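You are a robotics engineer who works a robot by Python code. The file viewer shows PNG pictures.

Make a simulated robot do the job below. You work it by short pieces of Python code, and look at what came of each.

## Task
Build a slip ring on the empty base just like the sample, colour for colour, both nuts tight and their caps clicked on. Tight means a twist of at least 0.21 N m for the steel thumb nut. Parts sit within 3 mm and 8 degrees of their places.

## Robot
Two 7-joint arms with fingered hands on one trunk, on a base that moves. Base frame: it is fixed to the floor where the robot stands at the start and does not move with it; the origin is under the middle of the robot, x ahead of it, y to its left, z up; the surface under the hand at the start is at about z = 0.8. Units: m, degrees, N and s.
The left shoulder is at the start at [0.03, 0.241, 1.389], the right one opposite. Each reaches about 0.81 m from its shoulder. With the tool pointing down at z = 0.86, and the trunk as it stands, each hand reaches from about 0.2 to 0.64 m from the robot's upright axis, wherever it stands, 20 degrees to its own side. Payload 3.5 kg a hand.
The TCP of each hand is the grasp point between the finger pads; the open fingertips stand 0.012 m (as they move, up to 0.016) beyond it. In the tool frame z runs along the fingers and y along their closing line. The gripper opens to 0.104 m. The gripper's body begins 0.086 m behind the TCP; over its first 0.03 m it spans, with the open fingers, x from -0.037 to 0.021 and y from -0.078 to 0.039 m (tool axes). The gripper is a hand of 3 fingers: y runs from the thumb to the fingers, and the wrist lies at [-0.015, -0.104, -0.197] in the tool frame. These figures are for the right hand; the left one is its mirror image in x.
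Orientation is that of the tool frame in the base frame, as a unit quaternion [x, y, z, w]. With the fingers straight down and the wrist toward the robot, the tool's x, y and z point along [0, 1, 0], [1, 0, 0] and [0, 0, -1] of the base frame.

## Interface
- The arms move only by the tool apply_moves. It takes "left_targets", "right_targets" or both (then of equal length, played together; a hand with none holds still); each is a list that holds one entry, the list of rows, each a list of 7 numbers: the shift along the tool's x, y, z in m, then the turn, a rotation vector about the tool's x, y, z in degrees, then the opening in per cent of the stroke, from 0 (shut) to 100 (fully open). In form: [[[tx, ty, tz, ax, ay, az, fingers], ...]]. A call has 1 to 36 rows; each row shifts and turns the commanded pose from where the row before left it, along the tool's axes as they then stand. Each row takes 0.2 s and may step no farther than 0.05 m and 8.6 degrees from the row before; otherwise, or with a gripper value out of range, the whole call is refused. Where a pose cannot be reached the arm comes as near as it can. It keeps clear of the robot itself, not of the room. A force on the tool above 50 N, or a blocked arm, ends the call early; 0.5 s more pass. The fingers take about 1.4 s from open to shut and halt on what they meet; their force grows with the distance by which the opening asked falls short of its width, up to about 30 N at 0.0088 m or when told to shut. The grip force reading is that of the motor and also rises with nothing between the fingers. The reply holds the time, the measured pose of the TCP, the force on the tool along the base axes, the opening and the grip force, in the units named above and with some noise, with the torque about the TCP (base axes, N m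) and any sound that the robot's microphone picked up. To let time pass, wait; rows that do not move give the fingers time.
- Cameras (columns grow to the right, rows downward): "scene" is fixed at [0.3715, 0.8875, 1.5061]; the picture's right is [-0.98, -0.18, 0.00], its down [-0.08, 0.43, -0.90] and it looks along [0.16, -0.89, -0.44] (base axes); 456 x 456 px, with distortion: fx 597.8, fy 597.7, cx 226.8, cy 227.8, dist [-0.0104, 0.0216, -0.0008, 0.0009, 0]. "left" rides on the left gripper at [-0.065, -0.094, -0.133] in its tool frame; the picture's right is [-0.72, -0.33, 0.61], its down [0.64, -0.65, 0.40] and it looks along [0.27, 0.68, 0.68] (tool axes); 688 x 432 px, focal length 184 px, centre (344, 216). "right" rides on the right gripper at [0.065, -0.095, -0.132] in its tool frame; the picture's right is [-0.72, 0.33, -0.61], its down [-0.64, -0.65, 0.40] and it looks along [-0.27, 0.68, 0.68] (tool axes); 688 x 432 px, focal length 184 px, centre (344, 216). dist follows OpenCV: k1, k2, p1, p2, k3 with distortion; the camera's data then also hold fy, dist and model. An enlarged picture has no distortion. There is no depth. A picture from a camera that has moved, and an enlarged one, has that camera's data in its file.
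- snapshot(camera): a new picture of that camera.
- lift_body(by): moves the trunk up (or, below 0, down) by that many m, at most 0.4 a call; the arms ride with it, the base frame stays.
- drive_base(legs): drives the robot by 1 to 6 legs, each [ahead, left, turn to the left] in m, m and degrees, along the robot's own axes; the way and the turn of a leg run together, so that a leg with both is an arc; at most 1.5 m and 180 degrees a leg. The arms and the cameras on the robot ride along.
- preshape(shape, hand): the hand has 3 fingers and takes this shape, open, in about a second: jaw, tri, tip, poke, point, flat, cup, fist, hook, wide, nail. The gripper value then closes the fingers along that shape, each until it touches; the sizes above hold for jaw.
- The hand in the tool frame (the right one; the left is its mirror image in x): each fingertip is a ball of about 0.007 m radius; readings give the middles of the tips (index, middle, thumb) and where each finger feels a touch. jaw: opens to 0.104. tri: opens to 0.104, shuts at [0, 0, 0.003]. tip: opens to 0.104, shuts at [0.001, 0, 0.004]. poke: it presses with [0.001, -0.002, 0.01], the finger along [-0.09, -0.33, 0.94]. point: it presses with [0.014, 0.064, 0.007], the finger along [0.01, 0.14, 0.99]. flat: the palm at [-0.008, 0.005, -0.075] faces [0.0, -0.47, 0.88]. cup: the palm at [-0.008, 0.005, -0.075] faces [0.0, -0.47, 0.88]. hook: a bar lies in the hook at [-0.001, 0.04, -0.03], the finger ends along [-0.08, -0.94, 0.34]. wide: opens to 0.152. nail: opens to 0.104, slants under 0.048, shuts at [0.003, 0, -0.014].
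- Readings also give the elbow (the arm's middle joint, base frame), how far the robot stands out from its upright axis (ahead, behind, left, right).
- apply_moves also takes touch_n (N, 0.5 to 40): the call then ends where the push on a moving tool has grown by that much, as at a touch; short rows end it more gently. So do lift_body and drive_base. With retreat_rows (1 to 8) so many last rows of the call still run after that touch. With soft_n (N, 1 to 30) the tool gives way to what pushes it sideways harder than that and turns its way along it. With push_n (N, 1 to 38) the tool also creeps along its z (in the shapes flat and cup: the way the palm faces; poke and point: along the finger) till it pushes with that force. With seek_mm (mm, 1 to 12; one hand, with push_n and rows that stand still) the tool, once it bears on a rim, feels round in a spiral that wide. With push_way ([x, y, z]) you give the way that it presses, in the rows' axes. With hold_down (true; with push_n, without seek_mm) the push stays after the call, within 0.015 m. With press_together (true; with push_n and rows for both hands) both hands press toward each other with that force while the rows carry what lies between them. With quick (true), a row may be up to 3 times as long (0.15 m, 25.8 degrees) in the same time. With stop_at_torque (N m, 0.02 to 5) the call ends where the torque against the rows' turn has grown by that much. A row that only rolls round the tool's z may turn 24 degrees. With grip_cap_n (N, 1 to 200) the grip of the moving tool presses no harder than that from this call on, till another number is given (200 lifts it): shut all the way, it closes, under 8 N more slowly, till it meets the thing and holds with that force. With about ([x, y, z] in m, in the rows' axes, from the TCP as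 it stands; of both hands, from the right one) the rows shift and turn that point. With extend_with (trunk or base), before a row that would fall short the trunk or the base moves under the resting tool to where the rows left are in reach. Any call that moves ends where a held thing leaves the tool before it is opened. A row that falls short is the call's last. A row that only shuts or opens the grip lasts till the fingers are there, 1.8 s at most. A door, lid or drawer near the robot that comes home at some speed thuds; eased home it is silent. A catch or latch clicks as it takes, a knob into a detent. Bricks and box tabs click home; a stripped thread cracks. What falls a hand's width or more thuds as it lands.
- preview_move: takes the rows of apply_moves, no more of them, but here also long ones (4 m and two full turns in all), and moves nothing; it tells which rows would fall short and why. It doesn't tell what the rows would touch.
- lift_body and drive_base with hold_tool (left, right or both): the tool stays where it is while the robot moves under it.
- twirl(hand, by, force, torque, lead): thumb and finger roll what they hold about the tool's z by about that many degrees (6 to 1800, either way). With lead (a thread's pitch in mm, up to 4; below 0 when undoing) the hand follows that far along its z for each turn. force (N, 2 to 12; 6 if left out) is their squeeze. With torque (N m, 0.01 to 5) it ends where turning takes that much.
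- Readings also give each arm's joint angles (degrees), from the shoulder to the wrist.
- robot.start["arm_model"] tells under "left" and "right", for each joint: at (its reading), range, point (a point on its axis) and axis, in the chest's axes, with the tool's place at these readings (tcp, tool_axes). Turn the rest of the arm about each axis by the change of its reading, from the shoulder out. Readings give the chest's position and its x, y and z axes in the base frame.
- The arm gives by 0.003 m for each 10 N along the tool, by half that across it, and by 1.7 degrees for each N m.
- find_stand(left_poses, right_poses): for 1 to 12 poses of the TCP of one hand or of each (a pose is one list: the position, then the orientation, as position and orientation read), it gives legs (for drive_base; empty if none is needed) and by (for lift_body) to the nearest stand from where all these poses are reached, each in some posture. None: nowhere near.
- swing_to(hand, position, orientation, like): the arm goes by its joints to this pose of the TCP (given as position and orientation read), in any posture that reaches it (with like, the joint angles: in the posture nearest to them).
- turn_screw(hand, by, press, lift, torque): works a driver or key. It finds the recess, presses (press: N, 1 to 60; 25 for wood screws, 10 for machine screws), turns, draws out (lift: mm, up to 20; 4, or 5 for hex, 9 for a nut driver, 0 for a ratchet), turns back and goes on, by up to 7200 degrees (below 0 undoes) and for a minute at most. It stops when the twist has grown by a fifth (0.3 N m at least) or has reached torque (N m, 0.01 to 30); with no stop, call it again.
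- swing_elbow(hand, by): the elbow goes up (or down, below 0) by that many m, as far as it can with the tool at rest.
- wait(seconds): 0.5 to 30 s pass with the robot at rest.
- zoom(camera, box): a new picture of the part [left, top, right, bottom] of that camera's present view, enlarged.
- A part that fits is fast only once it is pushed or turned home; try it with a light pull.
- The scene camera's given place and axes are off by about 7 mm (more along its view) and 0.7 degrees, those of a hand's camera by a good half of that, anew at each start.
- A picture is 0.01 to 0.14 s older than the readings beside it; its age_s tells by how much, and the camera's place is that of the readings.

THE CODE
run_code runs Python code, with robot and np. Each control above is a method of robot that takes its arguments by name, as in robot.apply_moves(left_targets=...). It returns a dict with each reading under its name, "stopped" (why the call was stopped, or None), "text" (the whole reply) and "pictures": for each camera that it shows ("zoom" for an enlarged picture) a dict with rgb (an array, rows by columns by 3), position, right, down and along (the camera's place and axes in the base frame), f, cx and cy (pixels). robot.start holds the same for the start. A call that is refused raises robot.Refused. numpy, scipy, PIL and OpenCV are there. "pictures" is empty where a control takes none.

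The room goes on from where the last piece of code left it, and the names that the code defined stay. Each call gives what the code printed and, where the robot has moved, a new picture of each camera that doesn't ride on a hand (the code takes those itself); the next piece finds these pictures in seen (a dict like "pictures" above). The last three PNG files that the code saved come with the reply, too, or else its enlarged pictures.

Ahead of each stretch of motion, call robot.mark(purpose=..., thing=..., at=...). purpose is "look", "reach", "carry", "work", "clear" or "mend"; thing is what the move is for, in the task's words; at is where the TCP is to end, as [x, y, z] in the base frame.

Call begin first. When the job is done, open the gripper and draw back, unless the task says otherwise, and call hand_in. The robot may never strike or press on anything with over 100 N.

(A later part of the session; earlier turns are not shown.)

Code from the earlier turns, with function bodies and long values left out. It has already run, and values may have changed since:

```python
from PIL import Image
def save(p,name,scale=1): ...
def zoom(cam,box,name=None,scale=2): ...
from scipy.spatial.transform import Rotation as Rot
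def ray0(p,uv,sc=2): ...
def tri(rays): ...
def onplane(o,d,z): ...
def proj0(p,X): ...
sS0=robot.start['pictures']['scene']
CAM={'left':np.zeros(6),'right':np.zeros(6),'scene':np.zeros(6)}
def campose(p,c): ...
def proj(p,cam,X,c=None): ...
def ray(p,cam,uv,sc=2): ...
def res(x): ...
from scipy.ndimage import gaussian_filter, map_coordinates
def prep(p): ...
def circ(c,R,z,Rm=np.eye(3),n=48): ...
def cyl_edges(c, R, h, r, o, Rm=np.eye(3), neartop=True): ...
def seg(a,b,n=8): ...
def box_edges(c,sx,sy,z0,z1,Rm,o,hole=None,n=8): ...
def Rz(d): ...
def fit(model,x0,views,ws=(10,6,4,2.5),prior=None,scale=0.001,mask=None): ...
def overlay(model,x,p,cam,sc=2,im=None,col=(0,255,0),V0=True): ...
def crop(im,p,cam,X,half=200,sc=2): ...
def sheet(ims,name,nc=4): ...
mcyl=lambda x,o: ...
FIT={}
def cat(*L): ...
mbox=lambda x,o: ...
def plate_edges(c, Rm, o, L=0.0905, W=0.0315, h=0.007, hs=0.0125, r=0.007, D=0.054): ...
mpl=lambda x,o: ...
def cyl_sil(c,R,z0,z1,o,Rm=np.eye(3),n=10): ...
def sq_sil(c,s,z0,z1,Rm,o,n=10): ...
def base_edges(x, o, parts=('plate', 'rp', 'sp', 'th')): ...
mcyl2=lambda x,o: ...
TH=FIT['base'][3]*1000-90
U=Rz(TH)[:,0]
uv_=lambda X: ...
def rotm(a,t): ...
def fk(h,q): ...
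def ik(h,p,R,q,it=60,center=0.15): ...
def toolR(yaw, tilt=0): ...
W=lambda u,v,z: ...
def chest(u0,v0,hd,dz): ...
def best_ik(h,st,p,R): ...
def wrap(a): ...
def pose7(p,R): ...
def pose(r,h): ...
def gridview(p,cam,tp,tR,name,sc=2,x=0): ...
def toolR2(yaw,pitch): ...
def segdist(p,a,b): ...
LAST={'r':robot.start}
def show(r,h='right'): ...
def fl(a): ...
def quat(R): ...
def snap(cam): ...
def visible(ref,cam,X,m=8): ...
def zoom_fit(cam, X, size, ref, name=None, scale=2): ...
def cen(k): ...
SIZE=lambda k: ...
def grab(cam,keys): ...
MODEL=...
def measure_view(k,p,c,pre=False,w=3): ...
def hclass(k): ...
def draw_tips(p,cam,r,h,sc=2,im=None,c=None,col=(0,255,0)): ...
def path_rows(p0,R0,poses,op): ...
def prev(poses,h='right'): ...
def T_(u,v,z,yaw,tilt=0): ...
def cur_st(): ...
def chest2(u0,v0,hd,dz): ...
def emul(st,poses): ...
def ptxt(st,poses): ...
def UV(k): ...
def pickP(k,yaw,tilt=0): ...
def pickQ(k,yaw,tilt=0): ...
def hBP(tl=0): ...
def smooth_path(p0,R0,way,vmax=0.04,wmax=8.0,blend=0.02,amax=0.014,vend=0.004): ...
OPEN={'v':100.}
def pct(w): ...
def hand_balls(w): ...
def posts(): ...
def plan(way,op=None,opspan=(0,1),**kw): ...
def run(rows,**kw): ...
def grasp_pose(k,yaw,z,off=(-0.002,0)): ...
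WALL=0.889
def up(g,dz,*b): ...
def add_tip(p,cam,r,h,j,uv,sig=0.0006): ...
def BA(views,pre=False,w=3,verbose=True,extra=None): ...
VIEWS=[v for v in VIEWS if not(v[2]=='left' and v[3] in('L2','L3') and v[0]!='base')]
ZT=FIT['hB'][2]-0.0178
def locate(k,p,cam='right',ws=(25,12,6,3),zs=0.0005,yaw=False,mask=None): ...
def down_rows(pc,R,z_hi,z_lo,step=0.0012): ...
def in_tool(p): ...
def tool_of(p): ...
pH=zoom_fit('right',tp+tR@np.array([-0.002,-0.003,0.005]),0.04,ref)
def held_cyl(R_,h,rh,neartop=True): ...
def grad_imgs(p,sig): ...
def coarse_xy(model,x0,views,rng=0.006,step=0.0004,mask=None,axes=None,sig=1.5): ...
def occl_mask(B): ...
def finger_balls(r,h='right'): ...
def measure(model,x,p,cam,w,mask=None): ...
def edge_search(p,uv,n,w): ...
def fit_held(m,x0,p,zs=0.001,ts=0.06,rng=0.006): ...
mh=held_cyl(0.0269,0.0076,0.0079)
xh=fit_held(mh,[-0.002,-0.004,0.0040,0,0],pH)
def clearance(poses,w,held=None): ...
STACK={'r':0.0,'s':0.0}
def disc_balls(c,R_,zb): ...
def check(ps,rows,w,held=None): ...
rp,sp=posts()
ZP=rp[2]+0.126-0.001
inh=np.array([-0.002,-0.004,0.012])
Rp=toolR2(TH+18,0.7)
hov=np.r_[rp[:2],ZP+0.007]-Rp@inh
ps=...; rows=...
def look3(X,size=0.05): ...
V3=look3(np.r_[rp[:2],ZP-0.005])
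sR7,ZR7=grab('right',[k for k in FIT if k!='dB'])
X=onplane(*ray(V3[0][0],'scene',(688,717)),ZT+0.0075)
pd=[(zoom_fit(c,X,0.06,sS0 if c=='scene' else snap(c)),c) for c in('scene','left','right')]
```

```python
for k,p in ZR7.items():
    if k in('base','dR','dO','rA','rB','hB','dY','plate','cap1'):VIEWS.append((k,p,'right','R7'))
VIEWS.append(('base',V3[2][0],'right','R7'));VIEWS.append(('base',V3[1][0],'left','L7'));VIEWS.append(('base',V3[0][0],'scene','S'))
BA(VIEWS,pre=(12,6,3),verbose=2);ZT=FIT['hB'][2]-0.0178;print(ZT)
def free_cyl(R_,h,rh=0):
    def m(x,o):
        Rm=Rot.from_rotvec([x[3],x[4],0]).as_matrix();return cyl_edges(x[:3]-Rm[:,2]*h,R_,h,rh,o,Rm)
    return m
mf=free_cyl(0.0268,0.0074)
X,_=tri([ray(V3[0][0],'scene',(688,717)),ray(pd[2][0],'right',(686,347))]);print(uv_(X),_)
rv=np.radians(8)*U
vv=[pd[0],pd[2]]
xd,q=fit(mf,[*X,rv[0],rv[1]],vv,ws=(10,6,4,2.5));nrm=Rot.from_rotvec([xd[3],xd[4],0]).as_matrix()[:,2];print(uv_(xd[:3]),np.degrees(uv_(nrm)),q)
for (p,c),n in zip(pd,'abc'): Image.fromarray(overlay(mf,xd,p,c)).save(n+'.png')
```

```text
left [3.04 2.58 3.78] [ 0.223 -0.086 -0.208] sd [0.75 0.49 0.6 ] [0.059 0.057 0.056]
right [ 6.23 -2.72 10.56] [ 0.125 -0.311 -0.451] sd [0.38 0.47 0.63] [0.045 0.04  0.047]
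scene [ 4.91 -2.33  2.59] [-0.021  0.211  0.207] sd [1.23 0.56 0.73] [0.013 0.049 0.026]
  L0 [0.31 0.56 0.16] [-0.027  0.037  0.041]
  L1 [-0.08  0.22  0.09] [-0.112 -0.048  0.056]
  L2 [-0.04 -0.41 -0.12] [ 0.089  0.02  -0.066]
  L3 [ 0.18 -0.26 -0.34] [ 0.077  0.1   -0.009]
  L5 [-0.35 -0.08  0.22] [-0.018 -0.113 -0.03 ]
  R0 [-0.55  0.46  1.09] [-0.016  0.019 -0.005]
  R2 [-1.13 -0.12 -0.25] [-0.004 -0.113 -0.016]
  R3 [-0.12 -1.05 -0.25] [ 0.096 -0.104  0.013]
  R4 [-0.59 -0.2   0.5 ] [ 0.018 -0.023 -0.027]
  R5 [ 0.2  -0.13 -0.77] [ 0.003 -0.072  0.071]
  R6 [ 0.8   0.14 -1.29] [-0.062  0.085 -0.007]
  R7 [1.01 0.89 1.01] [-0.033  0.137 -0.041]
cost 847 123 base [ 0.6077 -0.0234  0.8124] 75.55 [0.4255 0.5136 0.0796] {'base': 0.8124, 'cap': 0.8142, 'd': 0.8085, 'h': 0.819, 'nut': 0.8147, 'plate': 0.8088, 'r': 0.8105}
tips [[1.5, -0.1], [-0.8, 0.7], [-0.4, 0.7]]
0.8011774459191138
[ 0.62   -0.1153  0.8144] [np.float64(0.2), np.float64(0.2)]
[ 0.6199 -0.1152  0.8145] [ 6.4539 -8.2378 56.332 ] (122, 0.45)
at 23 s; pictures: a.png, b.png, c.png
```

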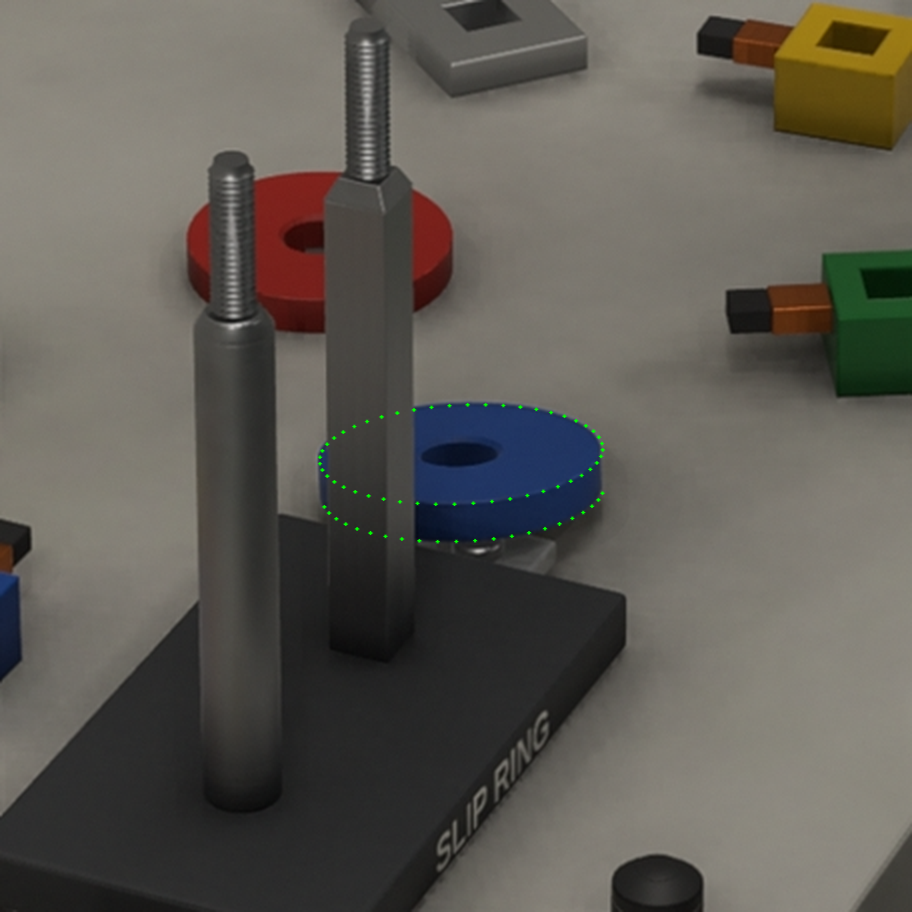

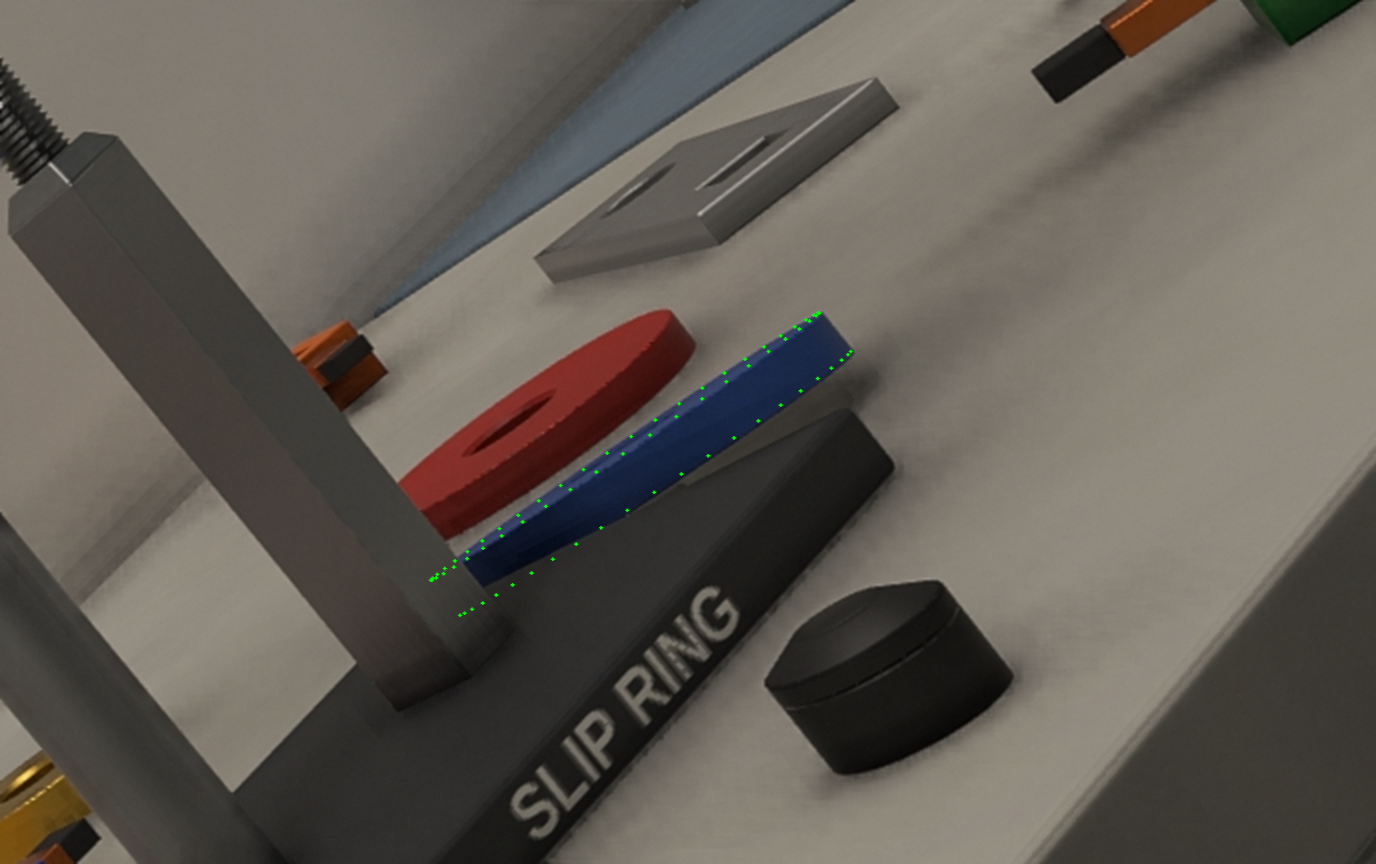

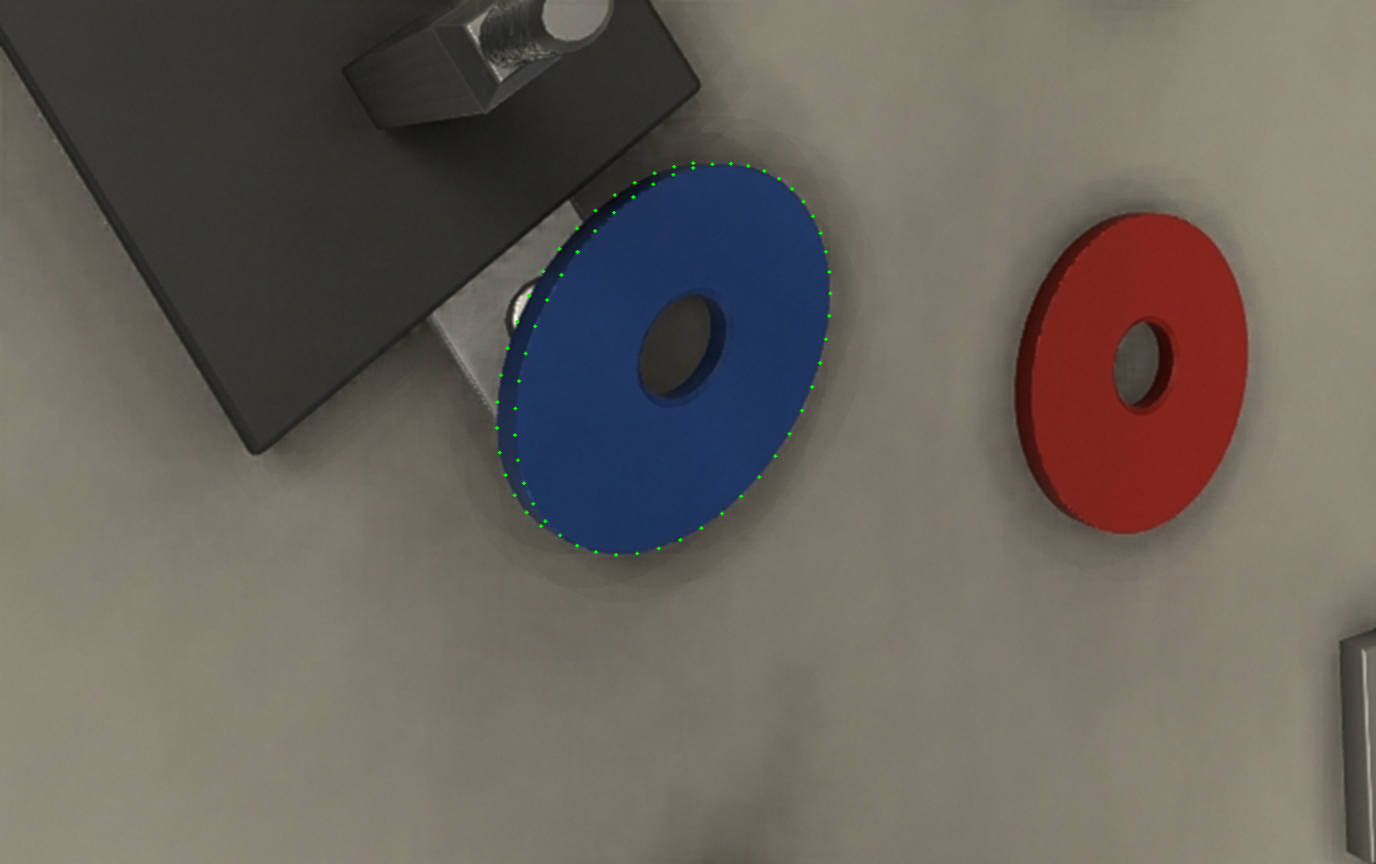

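```python
def Rfrom(n,yaw):
    z=-np.array(n);y=Rz(TH+yaw)[:,0];y=y-z*(y@z);y/=np.linalg.norm(y);return np.stack([np.cross(y,z),y,z],1)
Rg=Rfrom(nrm,12)@rotm(np.array([1.,0,0]),np.radians(-0.9))
pg=xd[:3]-Rg@np.array([-0.002,0,0.0008])
hv=pg-Rg[:,2]*0.022
OPEN['v']=pct(0.021)
ps,rows=plan([(W(0.655,-0.135,0.93),Rfrom(nrm*0.5+[0,0,0.5],15) if 0 else toolR(TH+16),0.04),(pg-Rg[:,2]*0.055+W(0,-0.004,0),Rg,0.02),(hv,Rg)],op=pct(0.068),opspan=(0,0.6))
if check(ps,rows,0.068):
    robot.mark(purpose='mend',thing='blue disc',at=fl(pg))
    r=run(rows);print('aim',uv_(hv))
    V3=look3(xd[:3]+[0,0,0.01],0.055)
    for (p,c),n in zip(V3,'abc'): Image.fromarray(draw_tips(p,c,r,'right',im=overlay(mf,xd,p,c),col=(255,255,0))).save(n+'.png')
```

```text
8 rows; clear {} | every row is in reach
t 25.3 stop: None | uvz [ 0.6224 -0.1187  0.8356] yaw 12.94 lean [-5.49  8.55] F [-0.4, -0.3, -0.2] T [0.0, 0.01, -0.01] open 0.0702 grip 0.2
   tips [[0.0058, 0.0409, 0.0055], [-0.0116, 0.0414, 0.0042], [-0.0008, -0.0411, 0.0035]] q [3.1, 32.9, -32.8, 127.6, 12.3, -73.1, 41.9] chest [0.2773, -0.0768, 1.2538]
    {"right joints allow a turn about the tool's z of": [70.0, -240.0]}
aim [ 0.6217 -0.1166  0.8373]
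at 25 s; pictures: scene, a.png, b.png, c.png
```

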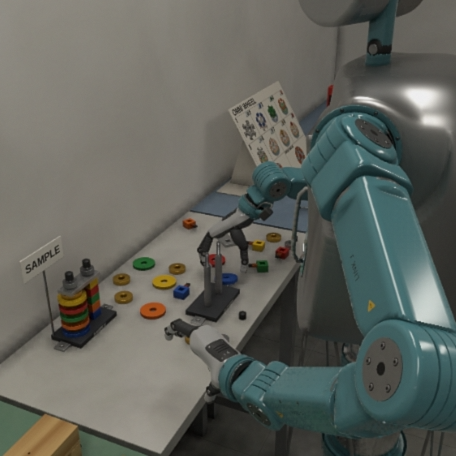

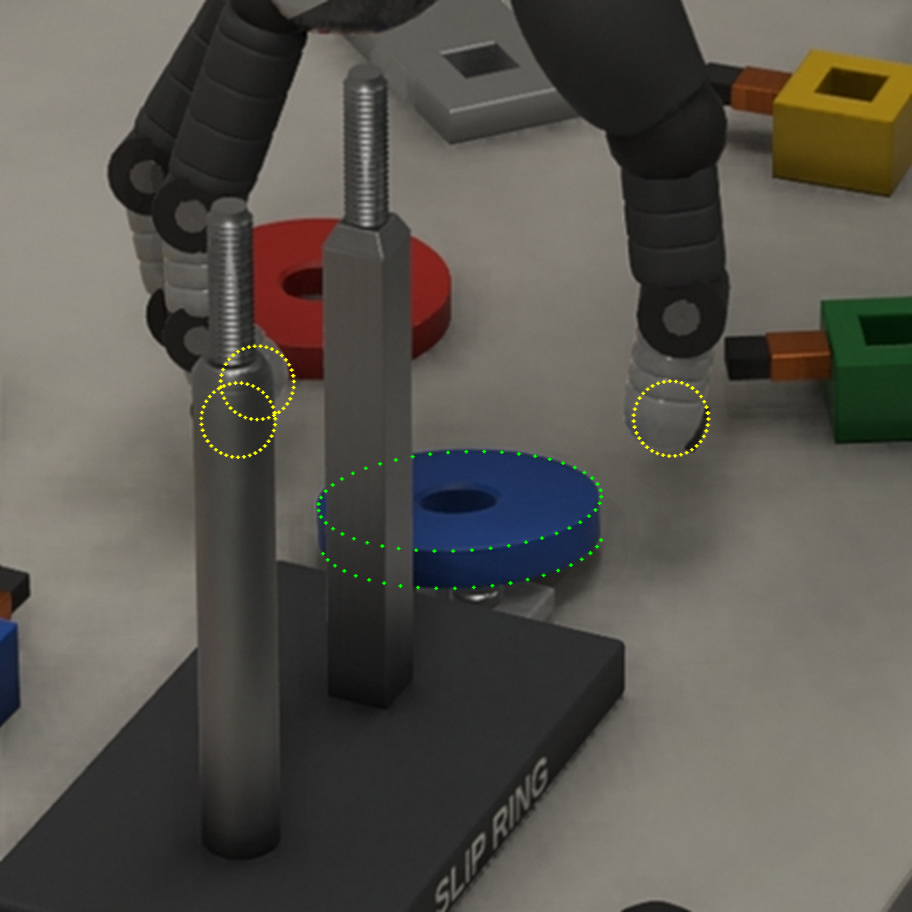

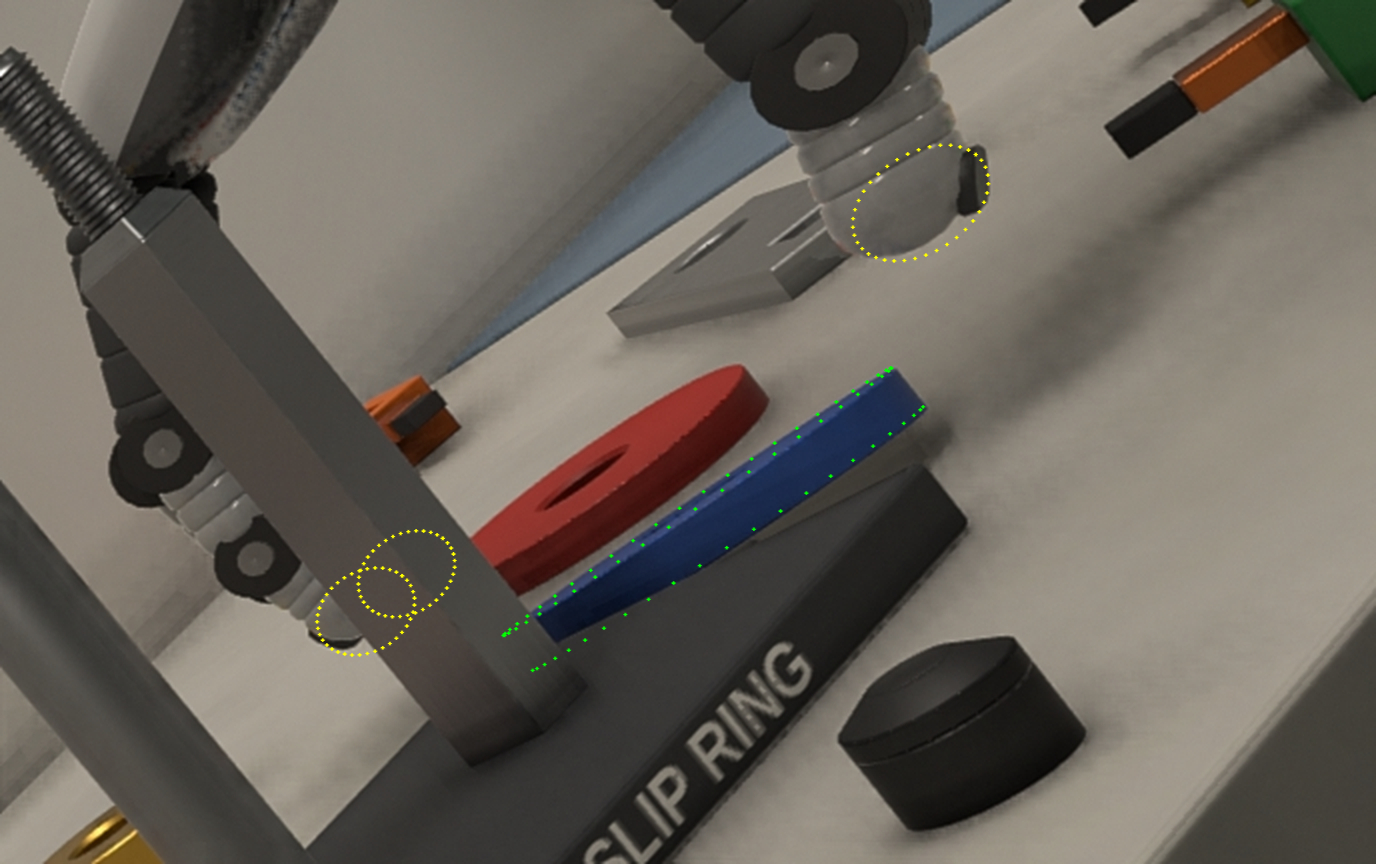

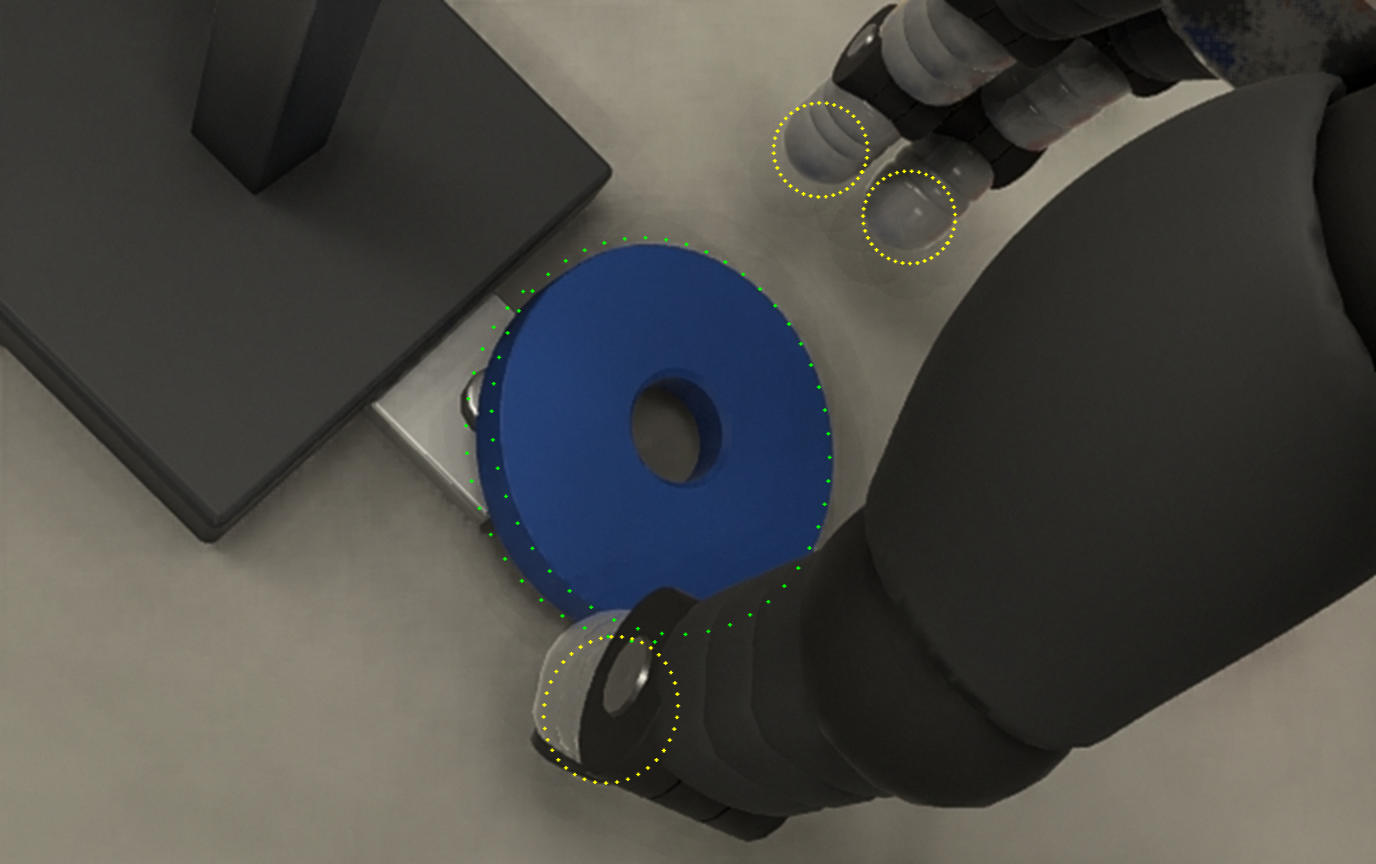

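```python
def cur():
    p1,R1=pose(LAST['r'],'right');p2,R2=tool_of(snap('right'))
    return (p1+p2)/2,Rot.from_matrix([R1,R2]).mean().as_matrix()
def plan(way,op=None,opspan=(0,1),start=None,**kw):
    p0,R0=cur() if start is None else start;ps=smooth_path(p0,R0,way,**kw);n=len(ps)
    o0=OPEN['v'];o1=o0 if op is None else op
    f=np.clip((np.arange(1,n+1)/n-opspan[0])/(opspan[1]-opspan[0]),0,1)
    return ps,path_rows(p0,R0,ps,o0+(o1-o0)*f)
def descend(pg,R,before=0.003,beyond=0.002,step=0.0012,start=None):
    p0,R0=cur() if start is None else start;z=R[:,2];d=(pg-p0)@z
    ps=smooth_path(p0,R0,[(pg-z*max(d*0.55,before+0.002),R,0.008),(pg-z*before,R)],vmax=0.012,amax=0.006,vend=0.002)
    n=int(np.ceil((before+beyond)/step));ps+=[(pg+z*t,R) for t in np.linspace(-before,beyond,n+1)[1:]]
    return ps,path_rows(p0,R0,ps,OPEN['v'])
print(uv_(pose(LAST['r'],'right')[0]),uv_(tool_of(snap('right'))[0]))
ps,rows=descend(pg,Rg,0.003,0.0012)
r=run(rows,touch_n=2);print('aim',uv_(pg))
V3=look3(xd[:3]+[0,0,0.005],0.055)
for (p,c),n in zip(V3,'abc'): save(p,n+'.png',2)
```

```text
[ 0.6224 -0.1187  0.8356] [ 0.6221 -0.1181  0.8365]
t 27.3 stop: None | uvz [ 0.618  -0.1129  0.8183] yaw 12.56 lean [-5.79  8.23] F [0.3, 0.1, 0.8] T [-0.01, -0.07, 0.02] open 0.0702 grip 0.1
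   tips [[0.0058, 0.0409, 0.0055], [-0.0116, 0.0414, 0.0042], [-0.0008, -0.0411, 0.0035]] q [1.9, 31.5, -34.0, 124.7, 9.8, -70.6, 42.2] chest [0.2772, -0.0767, 1.2539]
    {'right_touch': [None, [-0.0143, 0.0418, 0.0126], None], "right joints allow a turn about the tool's z of": [70.0, -240.0]}
aim [ 0.6196 -0.1134  0.8156]
at 27 s; pictures: scene, a.png, b.png, c.png
```

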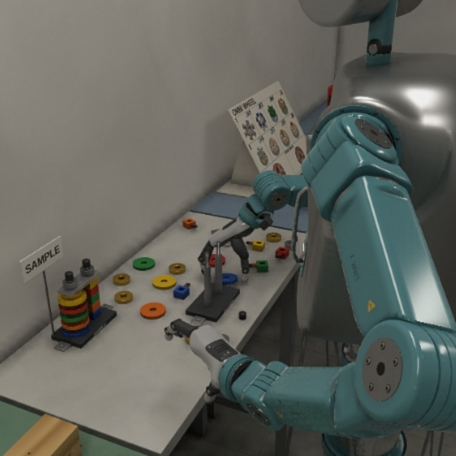

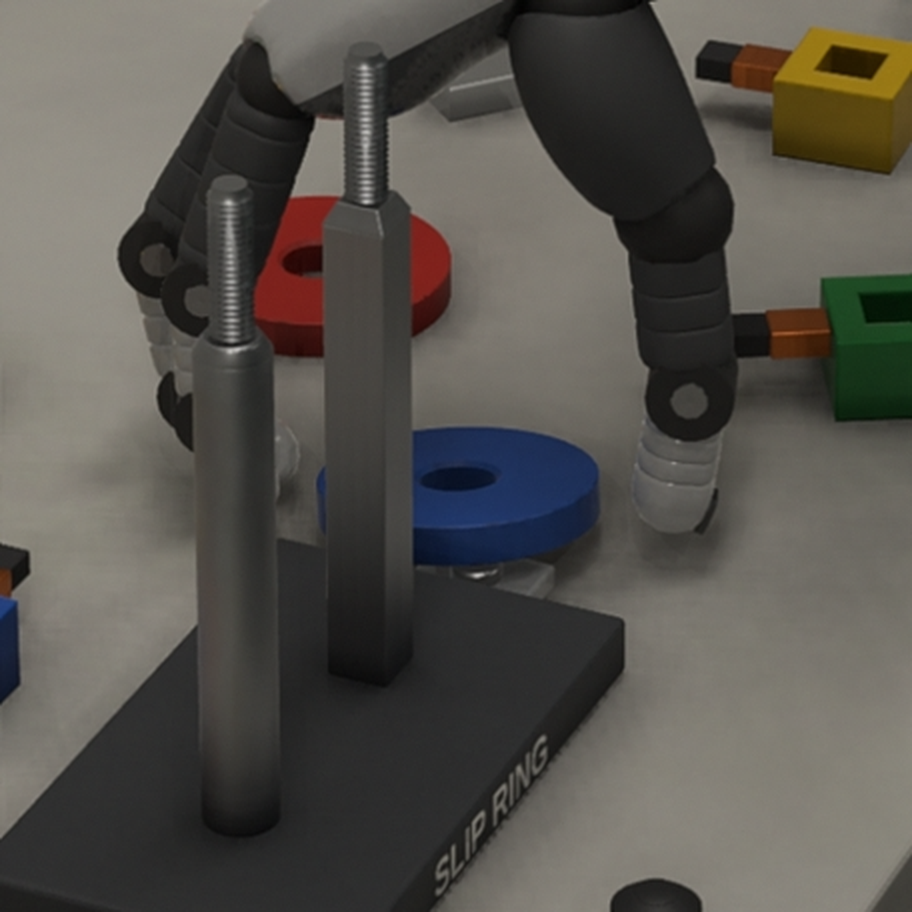

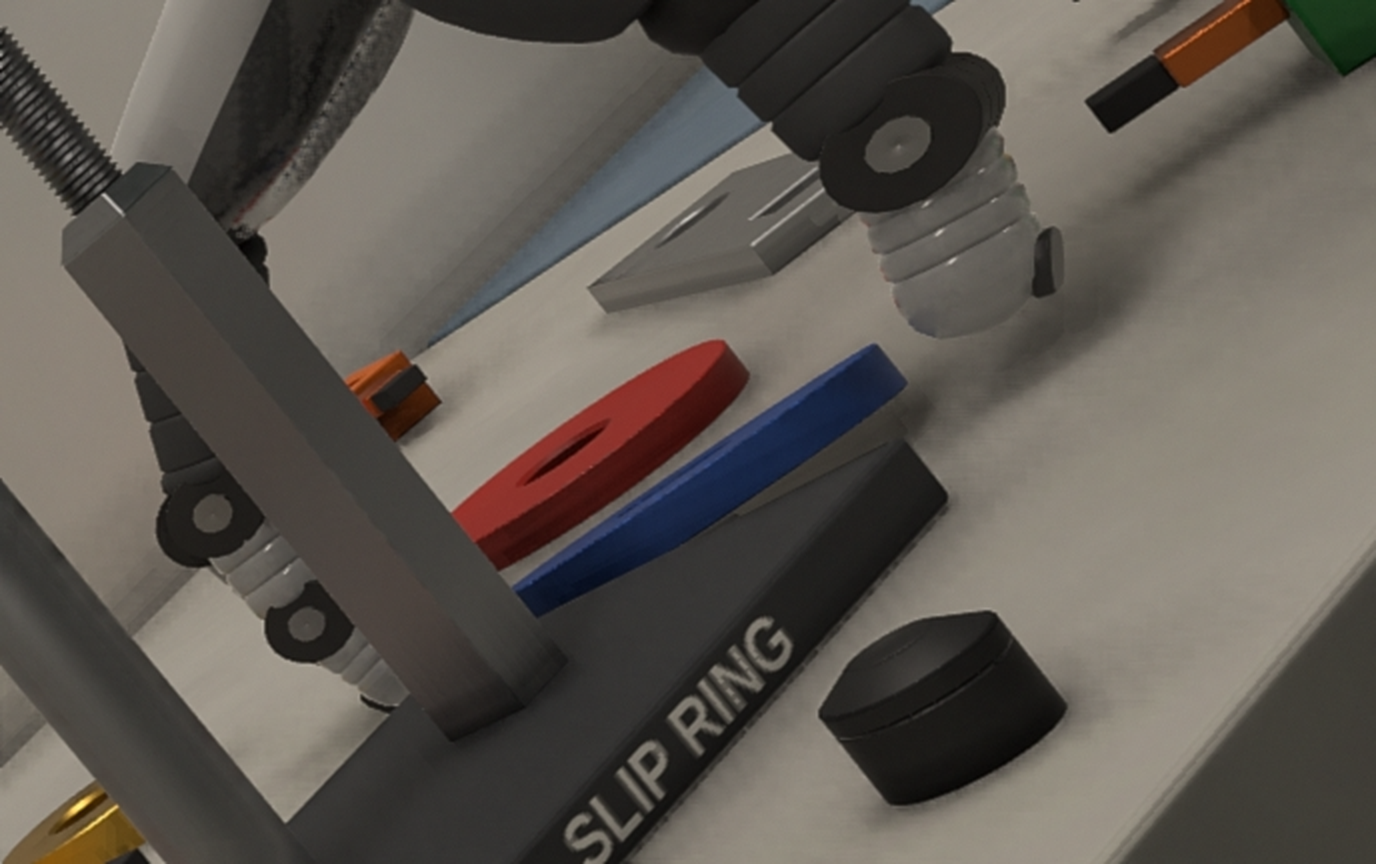

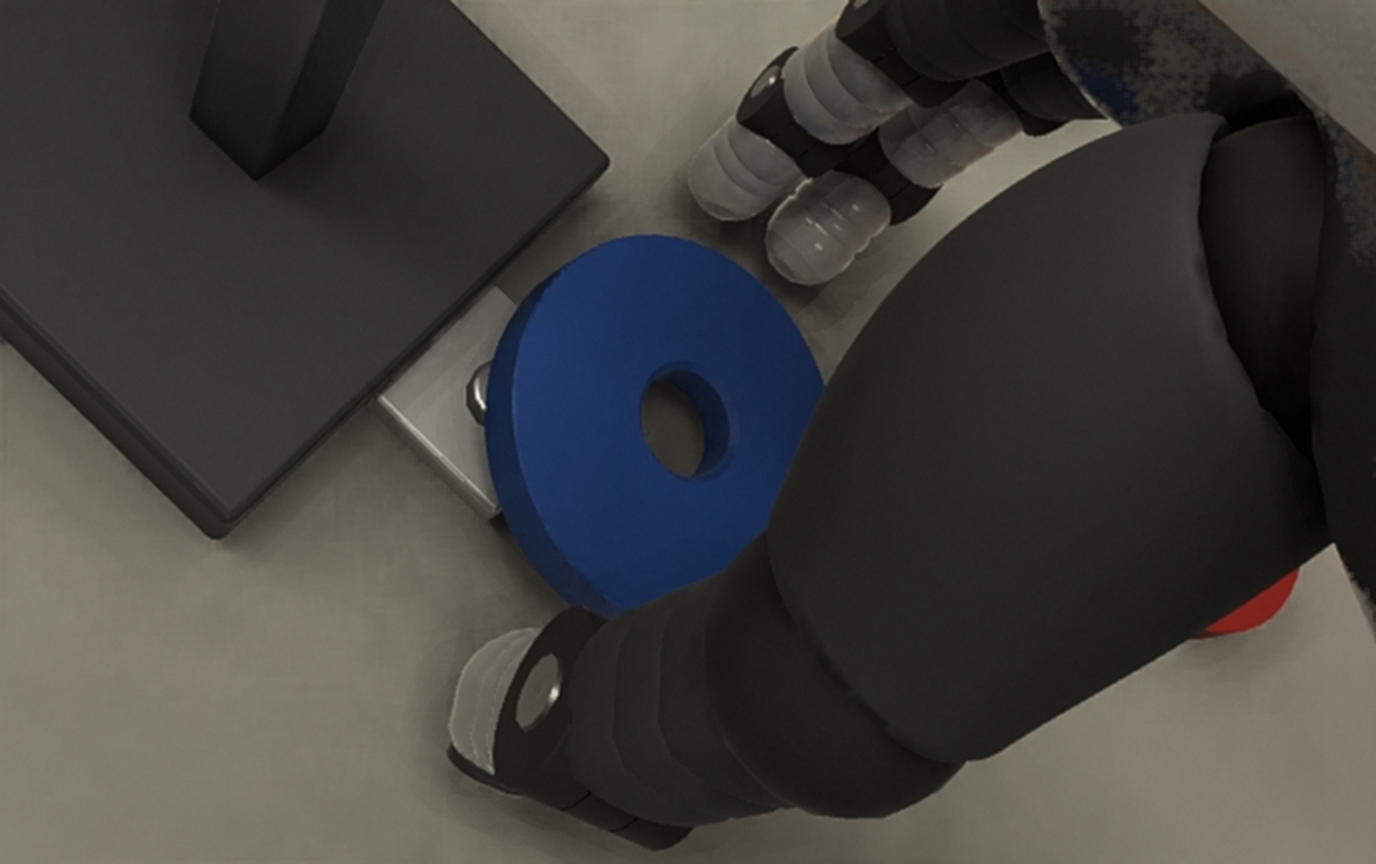

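```python
def static_model(keys,extra=()):
    def m(x,o): return cat(*[MODEL[k](FIT[k],o) for k in keys],*[mm(xx,o) for mm,xx in extra])
    return m
def vis_shift(pics,model,mask=None,sig=0.0008,ws=(8,5,3,2)):
    # shift of the world as this camera reading sees it
    m=lambda x,o:(lambda P,T,V:(P+x,T,V))(*model(None,o-x))
    x,q=fit(m,np.zeros(3),pics,ws=ws,prior=lambda x:x/sig,mask=mask);return x,q
def world_mask(p):
    tp,tR=tool_of(p);B=finger_balls(LAST['r']);B[:,:3]=tp+B[:,:3]@tR.T;return occl_mask(B)
pp=V3[2][0];sh,q=vis_shift([V3[2]],static_model([],[(mf,xd),(lambda x,o:base_edges(x,o,('plate','sp')),FIT['base'])]),mask=world_mask(pp))
tp,tR=tool_of(pp);print(uv_(sh)*1000,q,uv_(tp),uv_(tp-sh))
tp=tp-sh
for t in r['right_fingertips']: print('tip above top face (mm)',round(((tp+tR@np.array(t))-xd[:3])@nrm*1000,1))
print('touch z',(tp+tR@np.array(r['right_touch'][1]))[2],'disc in tool',tR.T@(xd[:3]-tp))
```

```text
[-0.7177 -0.7074  1.5817] (70, 0.64) [ 0.6183 -0.1137  0.8178] [ 0.619  -0.113   0.8162]
tip above top face (mm) -3.7
tip above top face (mm) -2.4
tip above top face (mm) -2.8
touch z 0.7986606564124553 disc in tool [-0.0026  0.0005  0.0013]
at 27 s; pictures: none, as the robot has not moved
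```

```python
o=OPEN['v']
r=run([[0,0,0,-1.3,0,0,o],[0,0,0,-1.3,0,0,o-3],[0,0,0,0,0,0,0],[0,0,0,0,0,0,0],[0,0,0,0,0,0,0]],about=[0,0.041,0.01],grip_cap_n=4)
V3=look3(xd[:3]+[0,0,0.005],0.055)
for (p,c),n in zip(V3,'abc'): save(p,n+'.png',2)
```

```text
t 29.7 stop: None | uvz [ 0.6182 -0.1118  0.8158] yaw 12.17 lean [-3.12  8.89] F [-0.3, 0.5, 0.1] T [0.0, -0.01, -0.02] open 0.0471 grip 3.6
   tips [[0.0059, 0.0277, 0.004], [-0.0108, 0.0294, 0.0044], [0.0001, -0.0334, 0.0034]] q [-0.3, 31.6, -34.1, 125.1, 6.3, -67.3, 43.0] chest [0.2773, -0.0767, 1.2538]
    {'left_mean force': [0.02, -0.02, 0.06], 'right_mean force': [-0.21, -0.11, -0.07], 'right_touch': [[0.0039, 0.0217, 0.0039], [-0.0101, 0.0237, 0.0033], [-0.0008, -0.027, 0.0023]], "right joints allow a turn about the tool's z of": [70.0, -250.0]}
at 30 s; pictures: scene, a.png, b.png, c.png
```

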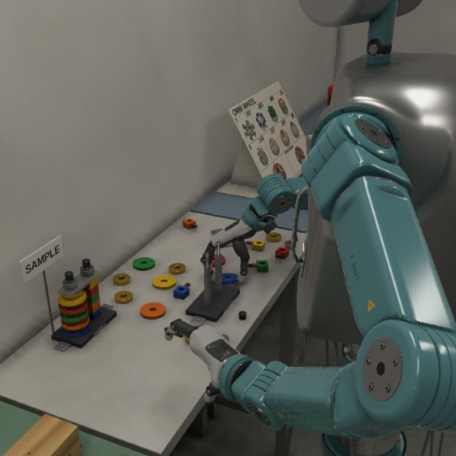

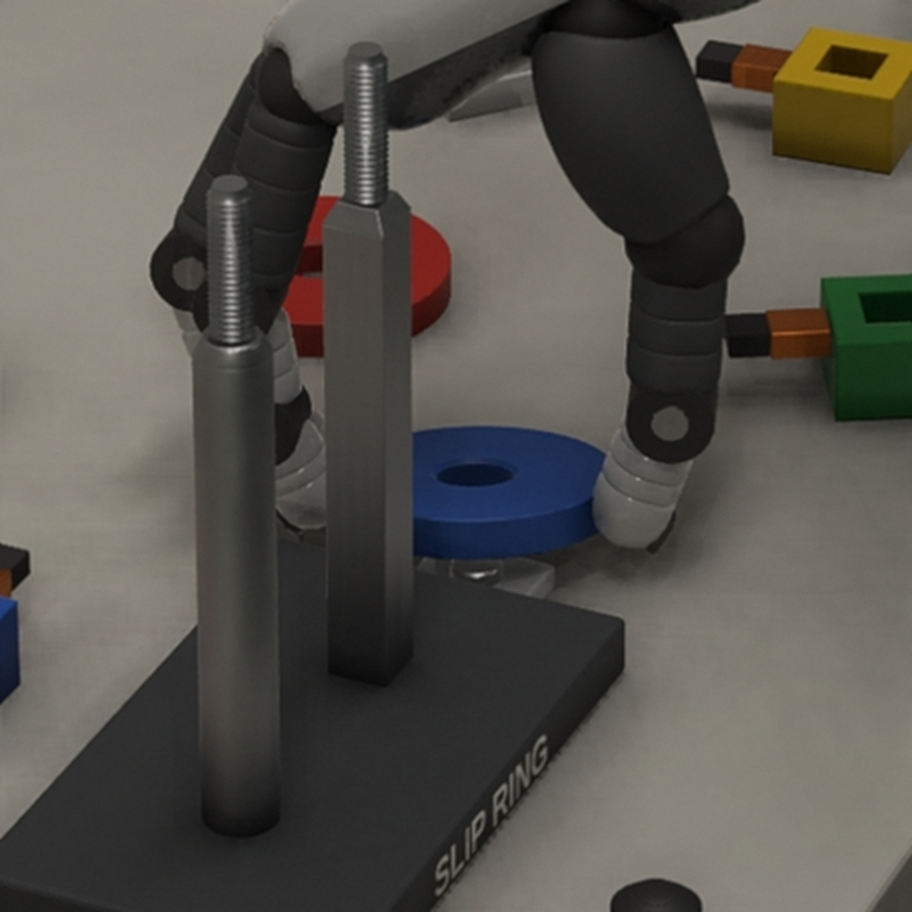

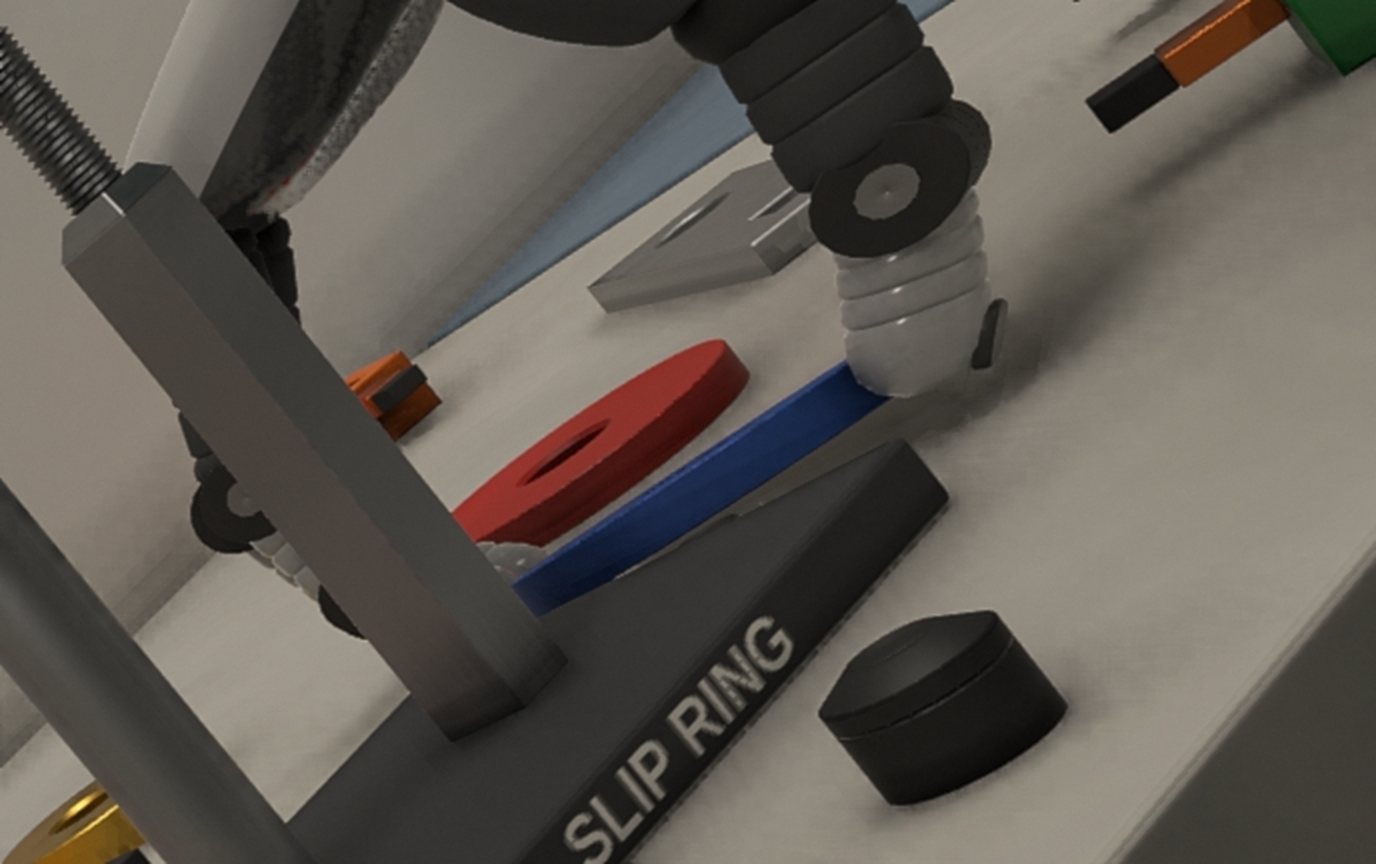

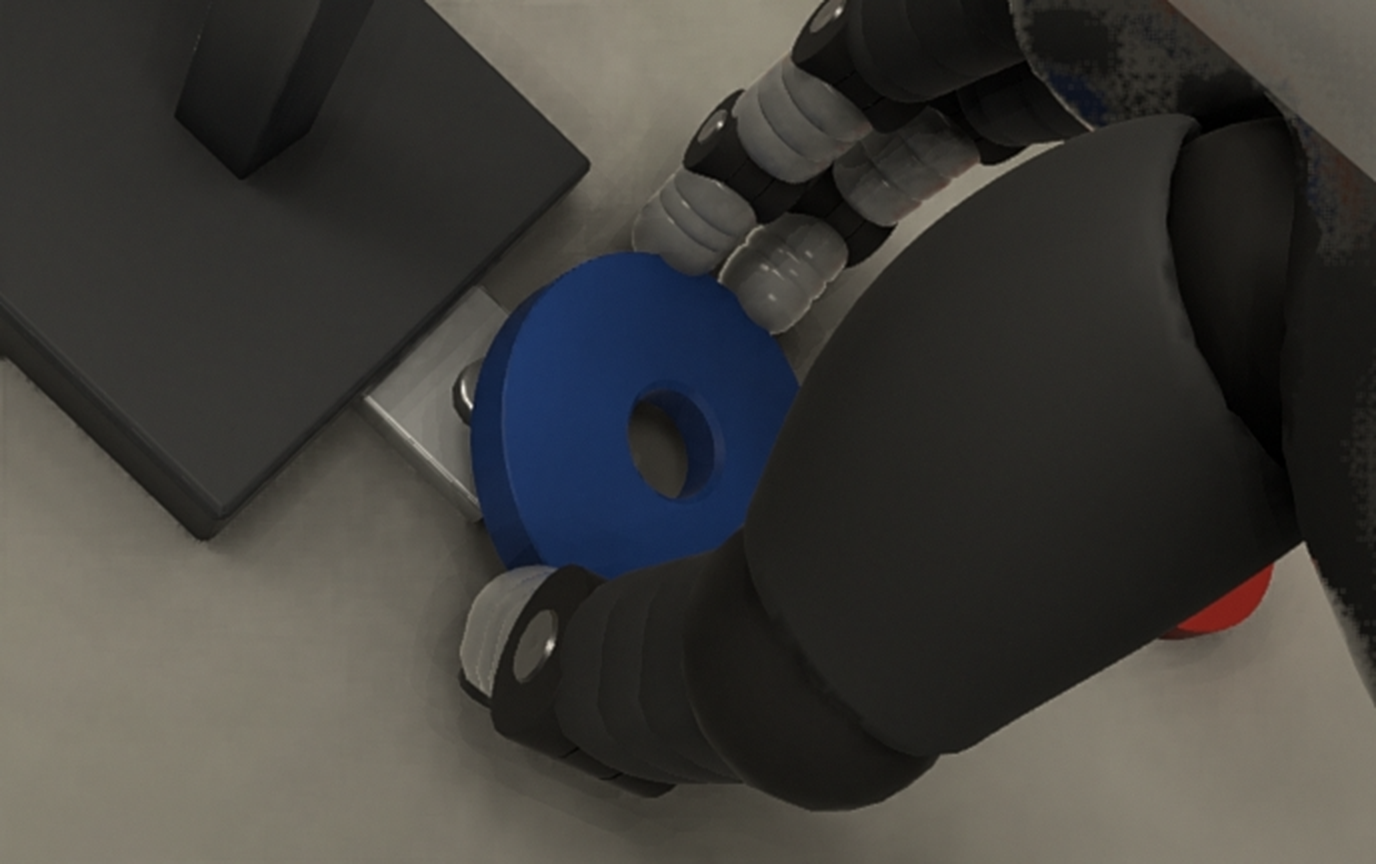

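```python
def post_balls():
    rp,sp=posts();B=[]
    for c,r_ in((rp,0.007),(sp,0.008)):
        for z in np.arange(0,0.1,0.005):B.append([c[0],c[1],c[2]+z,r_])
        for z in np.arange(0.1,0.125,0.003):B.append([c[0],c[1],c[2]+z,0.004])
    return np.array(B)
def wmask(with_posts=True):
    tp,tR=cur();B=finger_balls(LAST['r']);B[:,:3]=tp+B[:,:3]@tR.T
    return occl_mask(np.vstack([B,post_balls()]) if with_posts else B)
xd2,q=fit(mf,xd+np.r_[W(-0.003,0,0),0,0],V3,ws=(10,6,4,2.5),mask=wmask());n2=Rot.from_rotvec([xd2[3],xd2[4],0]).as_matrix()[:,2]
tp,tR=cur();nt=tR.T@n2;ct=tR.T@(xd2[:3]-tp);print(q,'normal in tool',np.degrees(nt[:2]),'top centre',ct)
def level_R(nt,yaw):
    # tool orientation in which the held normal nt points up
    R=toolR(TH+yaw);a=R@nt;ax=np.cross(a,[0,0,1.]);s_=np.linalg.norm(ax)
    return (rotm(ax/s_,np.arcsin(s_)) if s_>1e-9 else np.eye(3))@R
rp,sp=posts();ZP=rp[2]+0.126-0.0005
Rp=level_R(nt,15);inh=ct-nt*0.008;hov=np.r_[rp[:2],ZP+0.007]-Rp@inh
ps,rows=plan([(tp+W(0.003,-0.004,0.03),tR,0.02),(tp+W(0.02,-0.002,0.13),Rp,0.03),(hov+W(0.015,-0.06,0.012),Rp,0.03),(hov+[0,0,0.006],Rp,0.008),(hov,Rp)],vmax=0.035,amax=0.010,vend=0.002)
if check(ps,rows,0.05,disc_balls(inh,0.027,inh[2])):
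    robot.mark(purpose='carry',thing='blue disc',at=fl(rp+[0,0,0.075]))
    r=run(rows);print('aim',uv_(hov))
    V3=look3(np.r_[rp[:2],ZP-0.005])
    for (p,c),n in zip(V3,'abc'): Image.fromarray(overlay(base_edges,FIT['base'],p,c)).save(n+'.png')
```

```text
(106, 0.36) normal in tool [-0.951   1.9451] top centre [-0.006  -0.0014  0.0002]
12 rows; clear {'rp': 8, 'sp': 11, 'stack_s': 23} | every row is in reach
t 32.5 stop: None | uvz [0.6072 0.0094 0.9525] yaw 14.61 lean [ 1.93 -0.33] F [-0.6, 0.4, -0.2] T [0.01, 0.01, 0.0] open 0.0452 grip 4.1
   tips [[0.0056, 0.0262, 0.0038], [-0.0108, 0.0294, 0.0044], [0.0004, -0.0333, 0.0039]] q [25.8, 7.2, -56.4, 131.2, -8.8, -110.6, 44.5] chest [0.2772, -0.0767, 1.2539]
    {'right_touch': [[0.003, 0.0224, 0.0036], [-0.0097, 0.0235, 0.0035], [0.0001, -0.0272, 0.0035]], "right joints allow a turn about the tool's z of": [10.0, -260.0]}
aim [0.6073 0.0097 0.953 ]
at 33 s; pictures: scene, a.png, b.png, c.png
```

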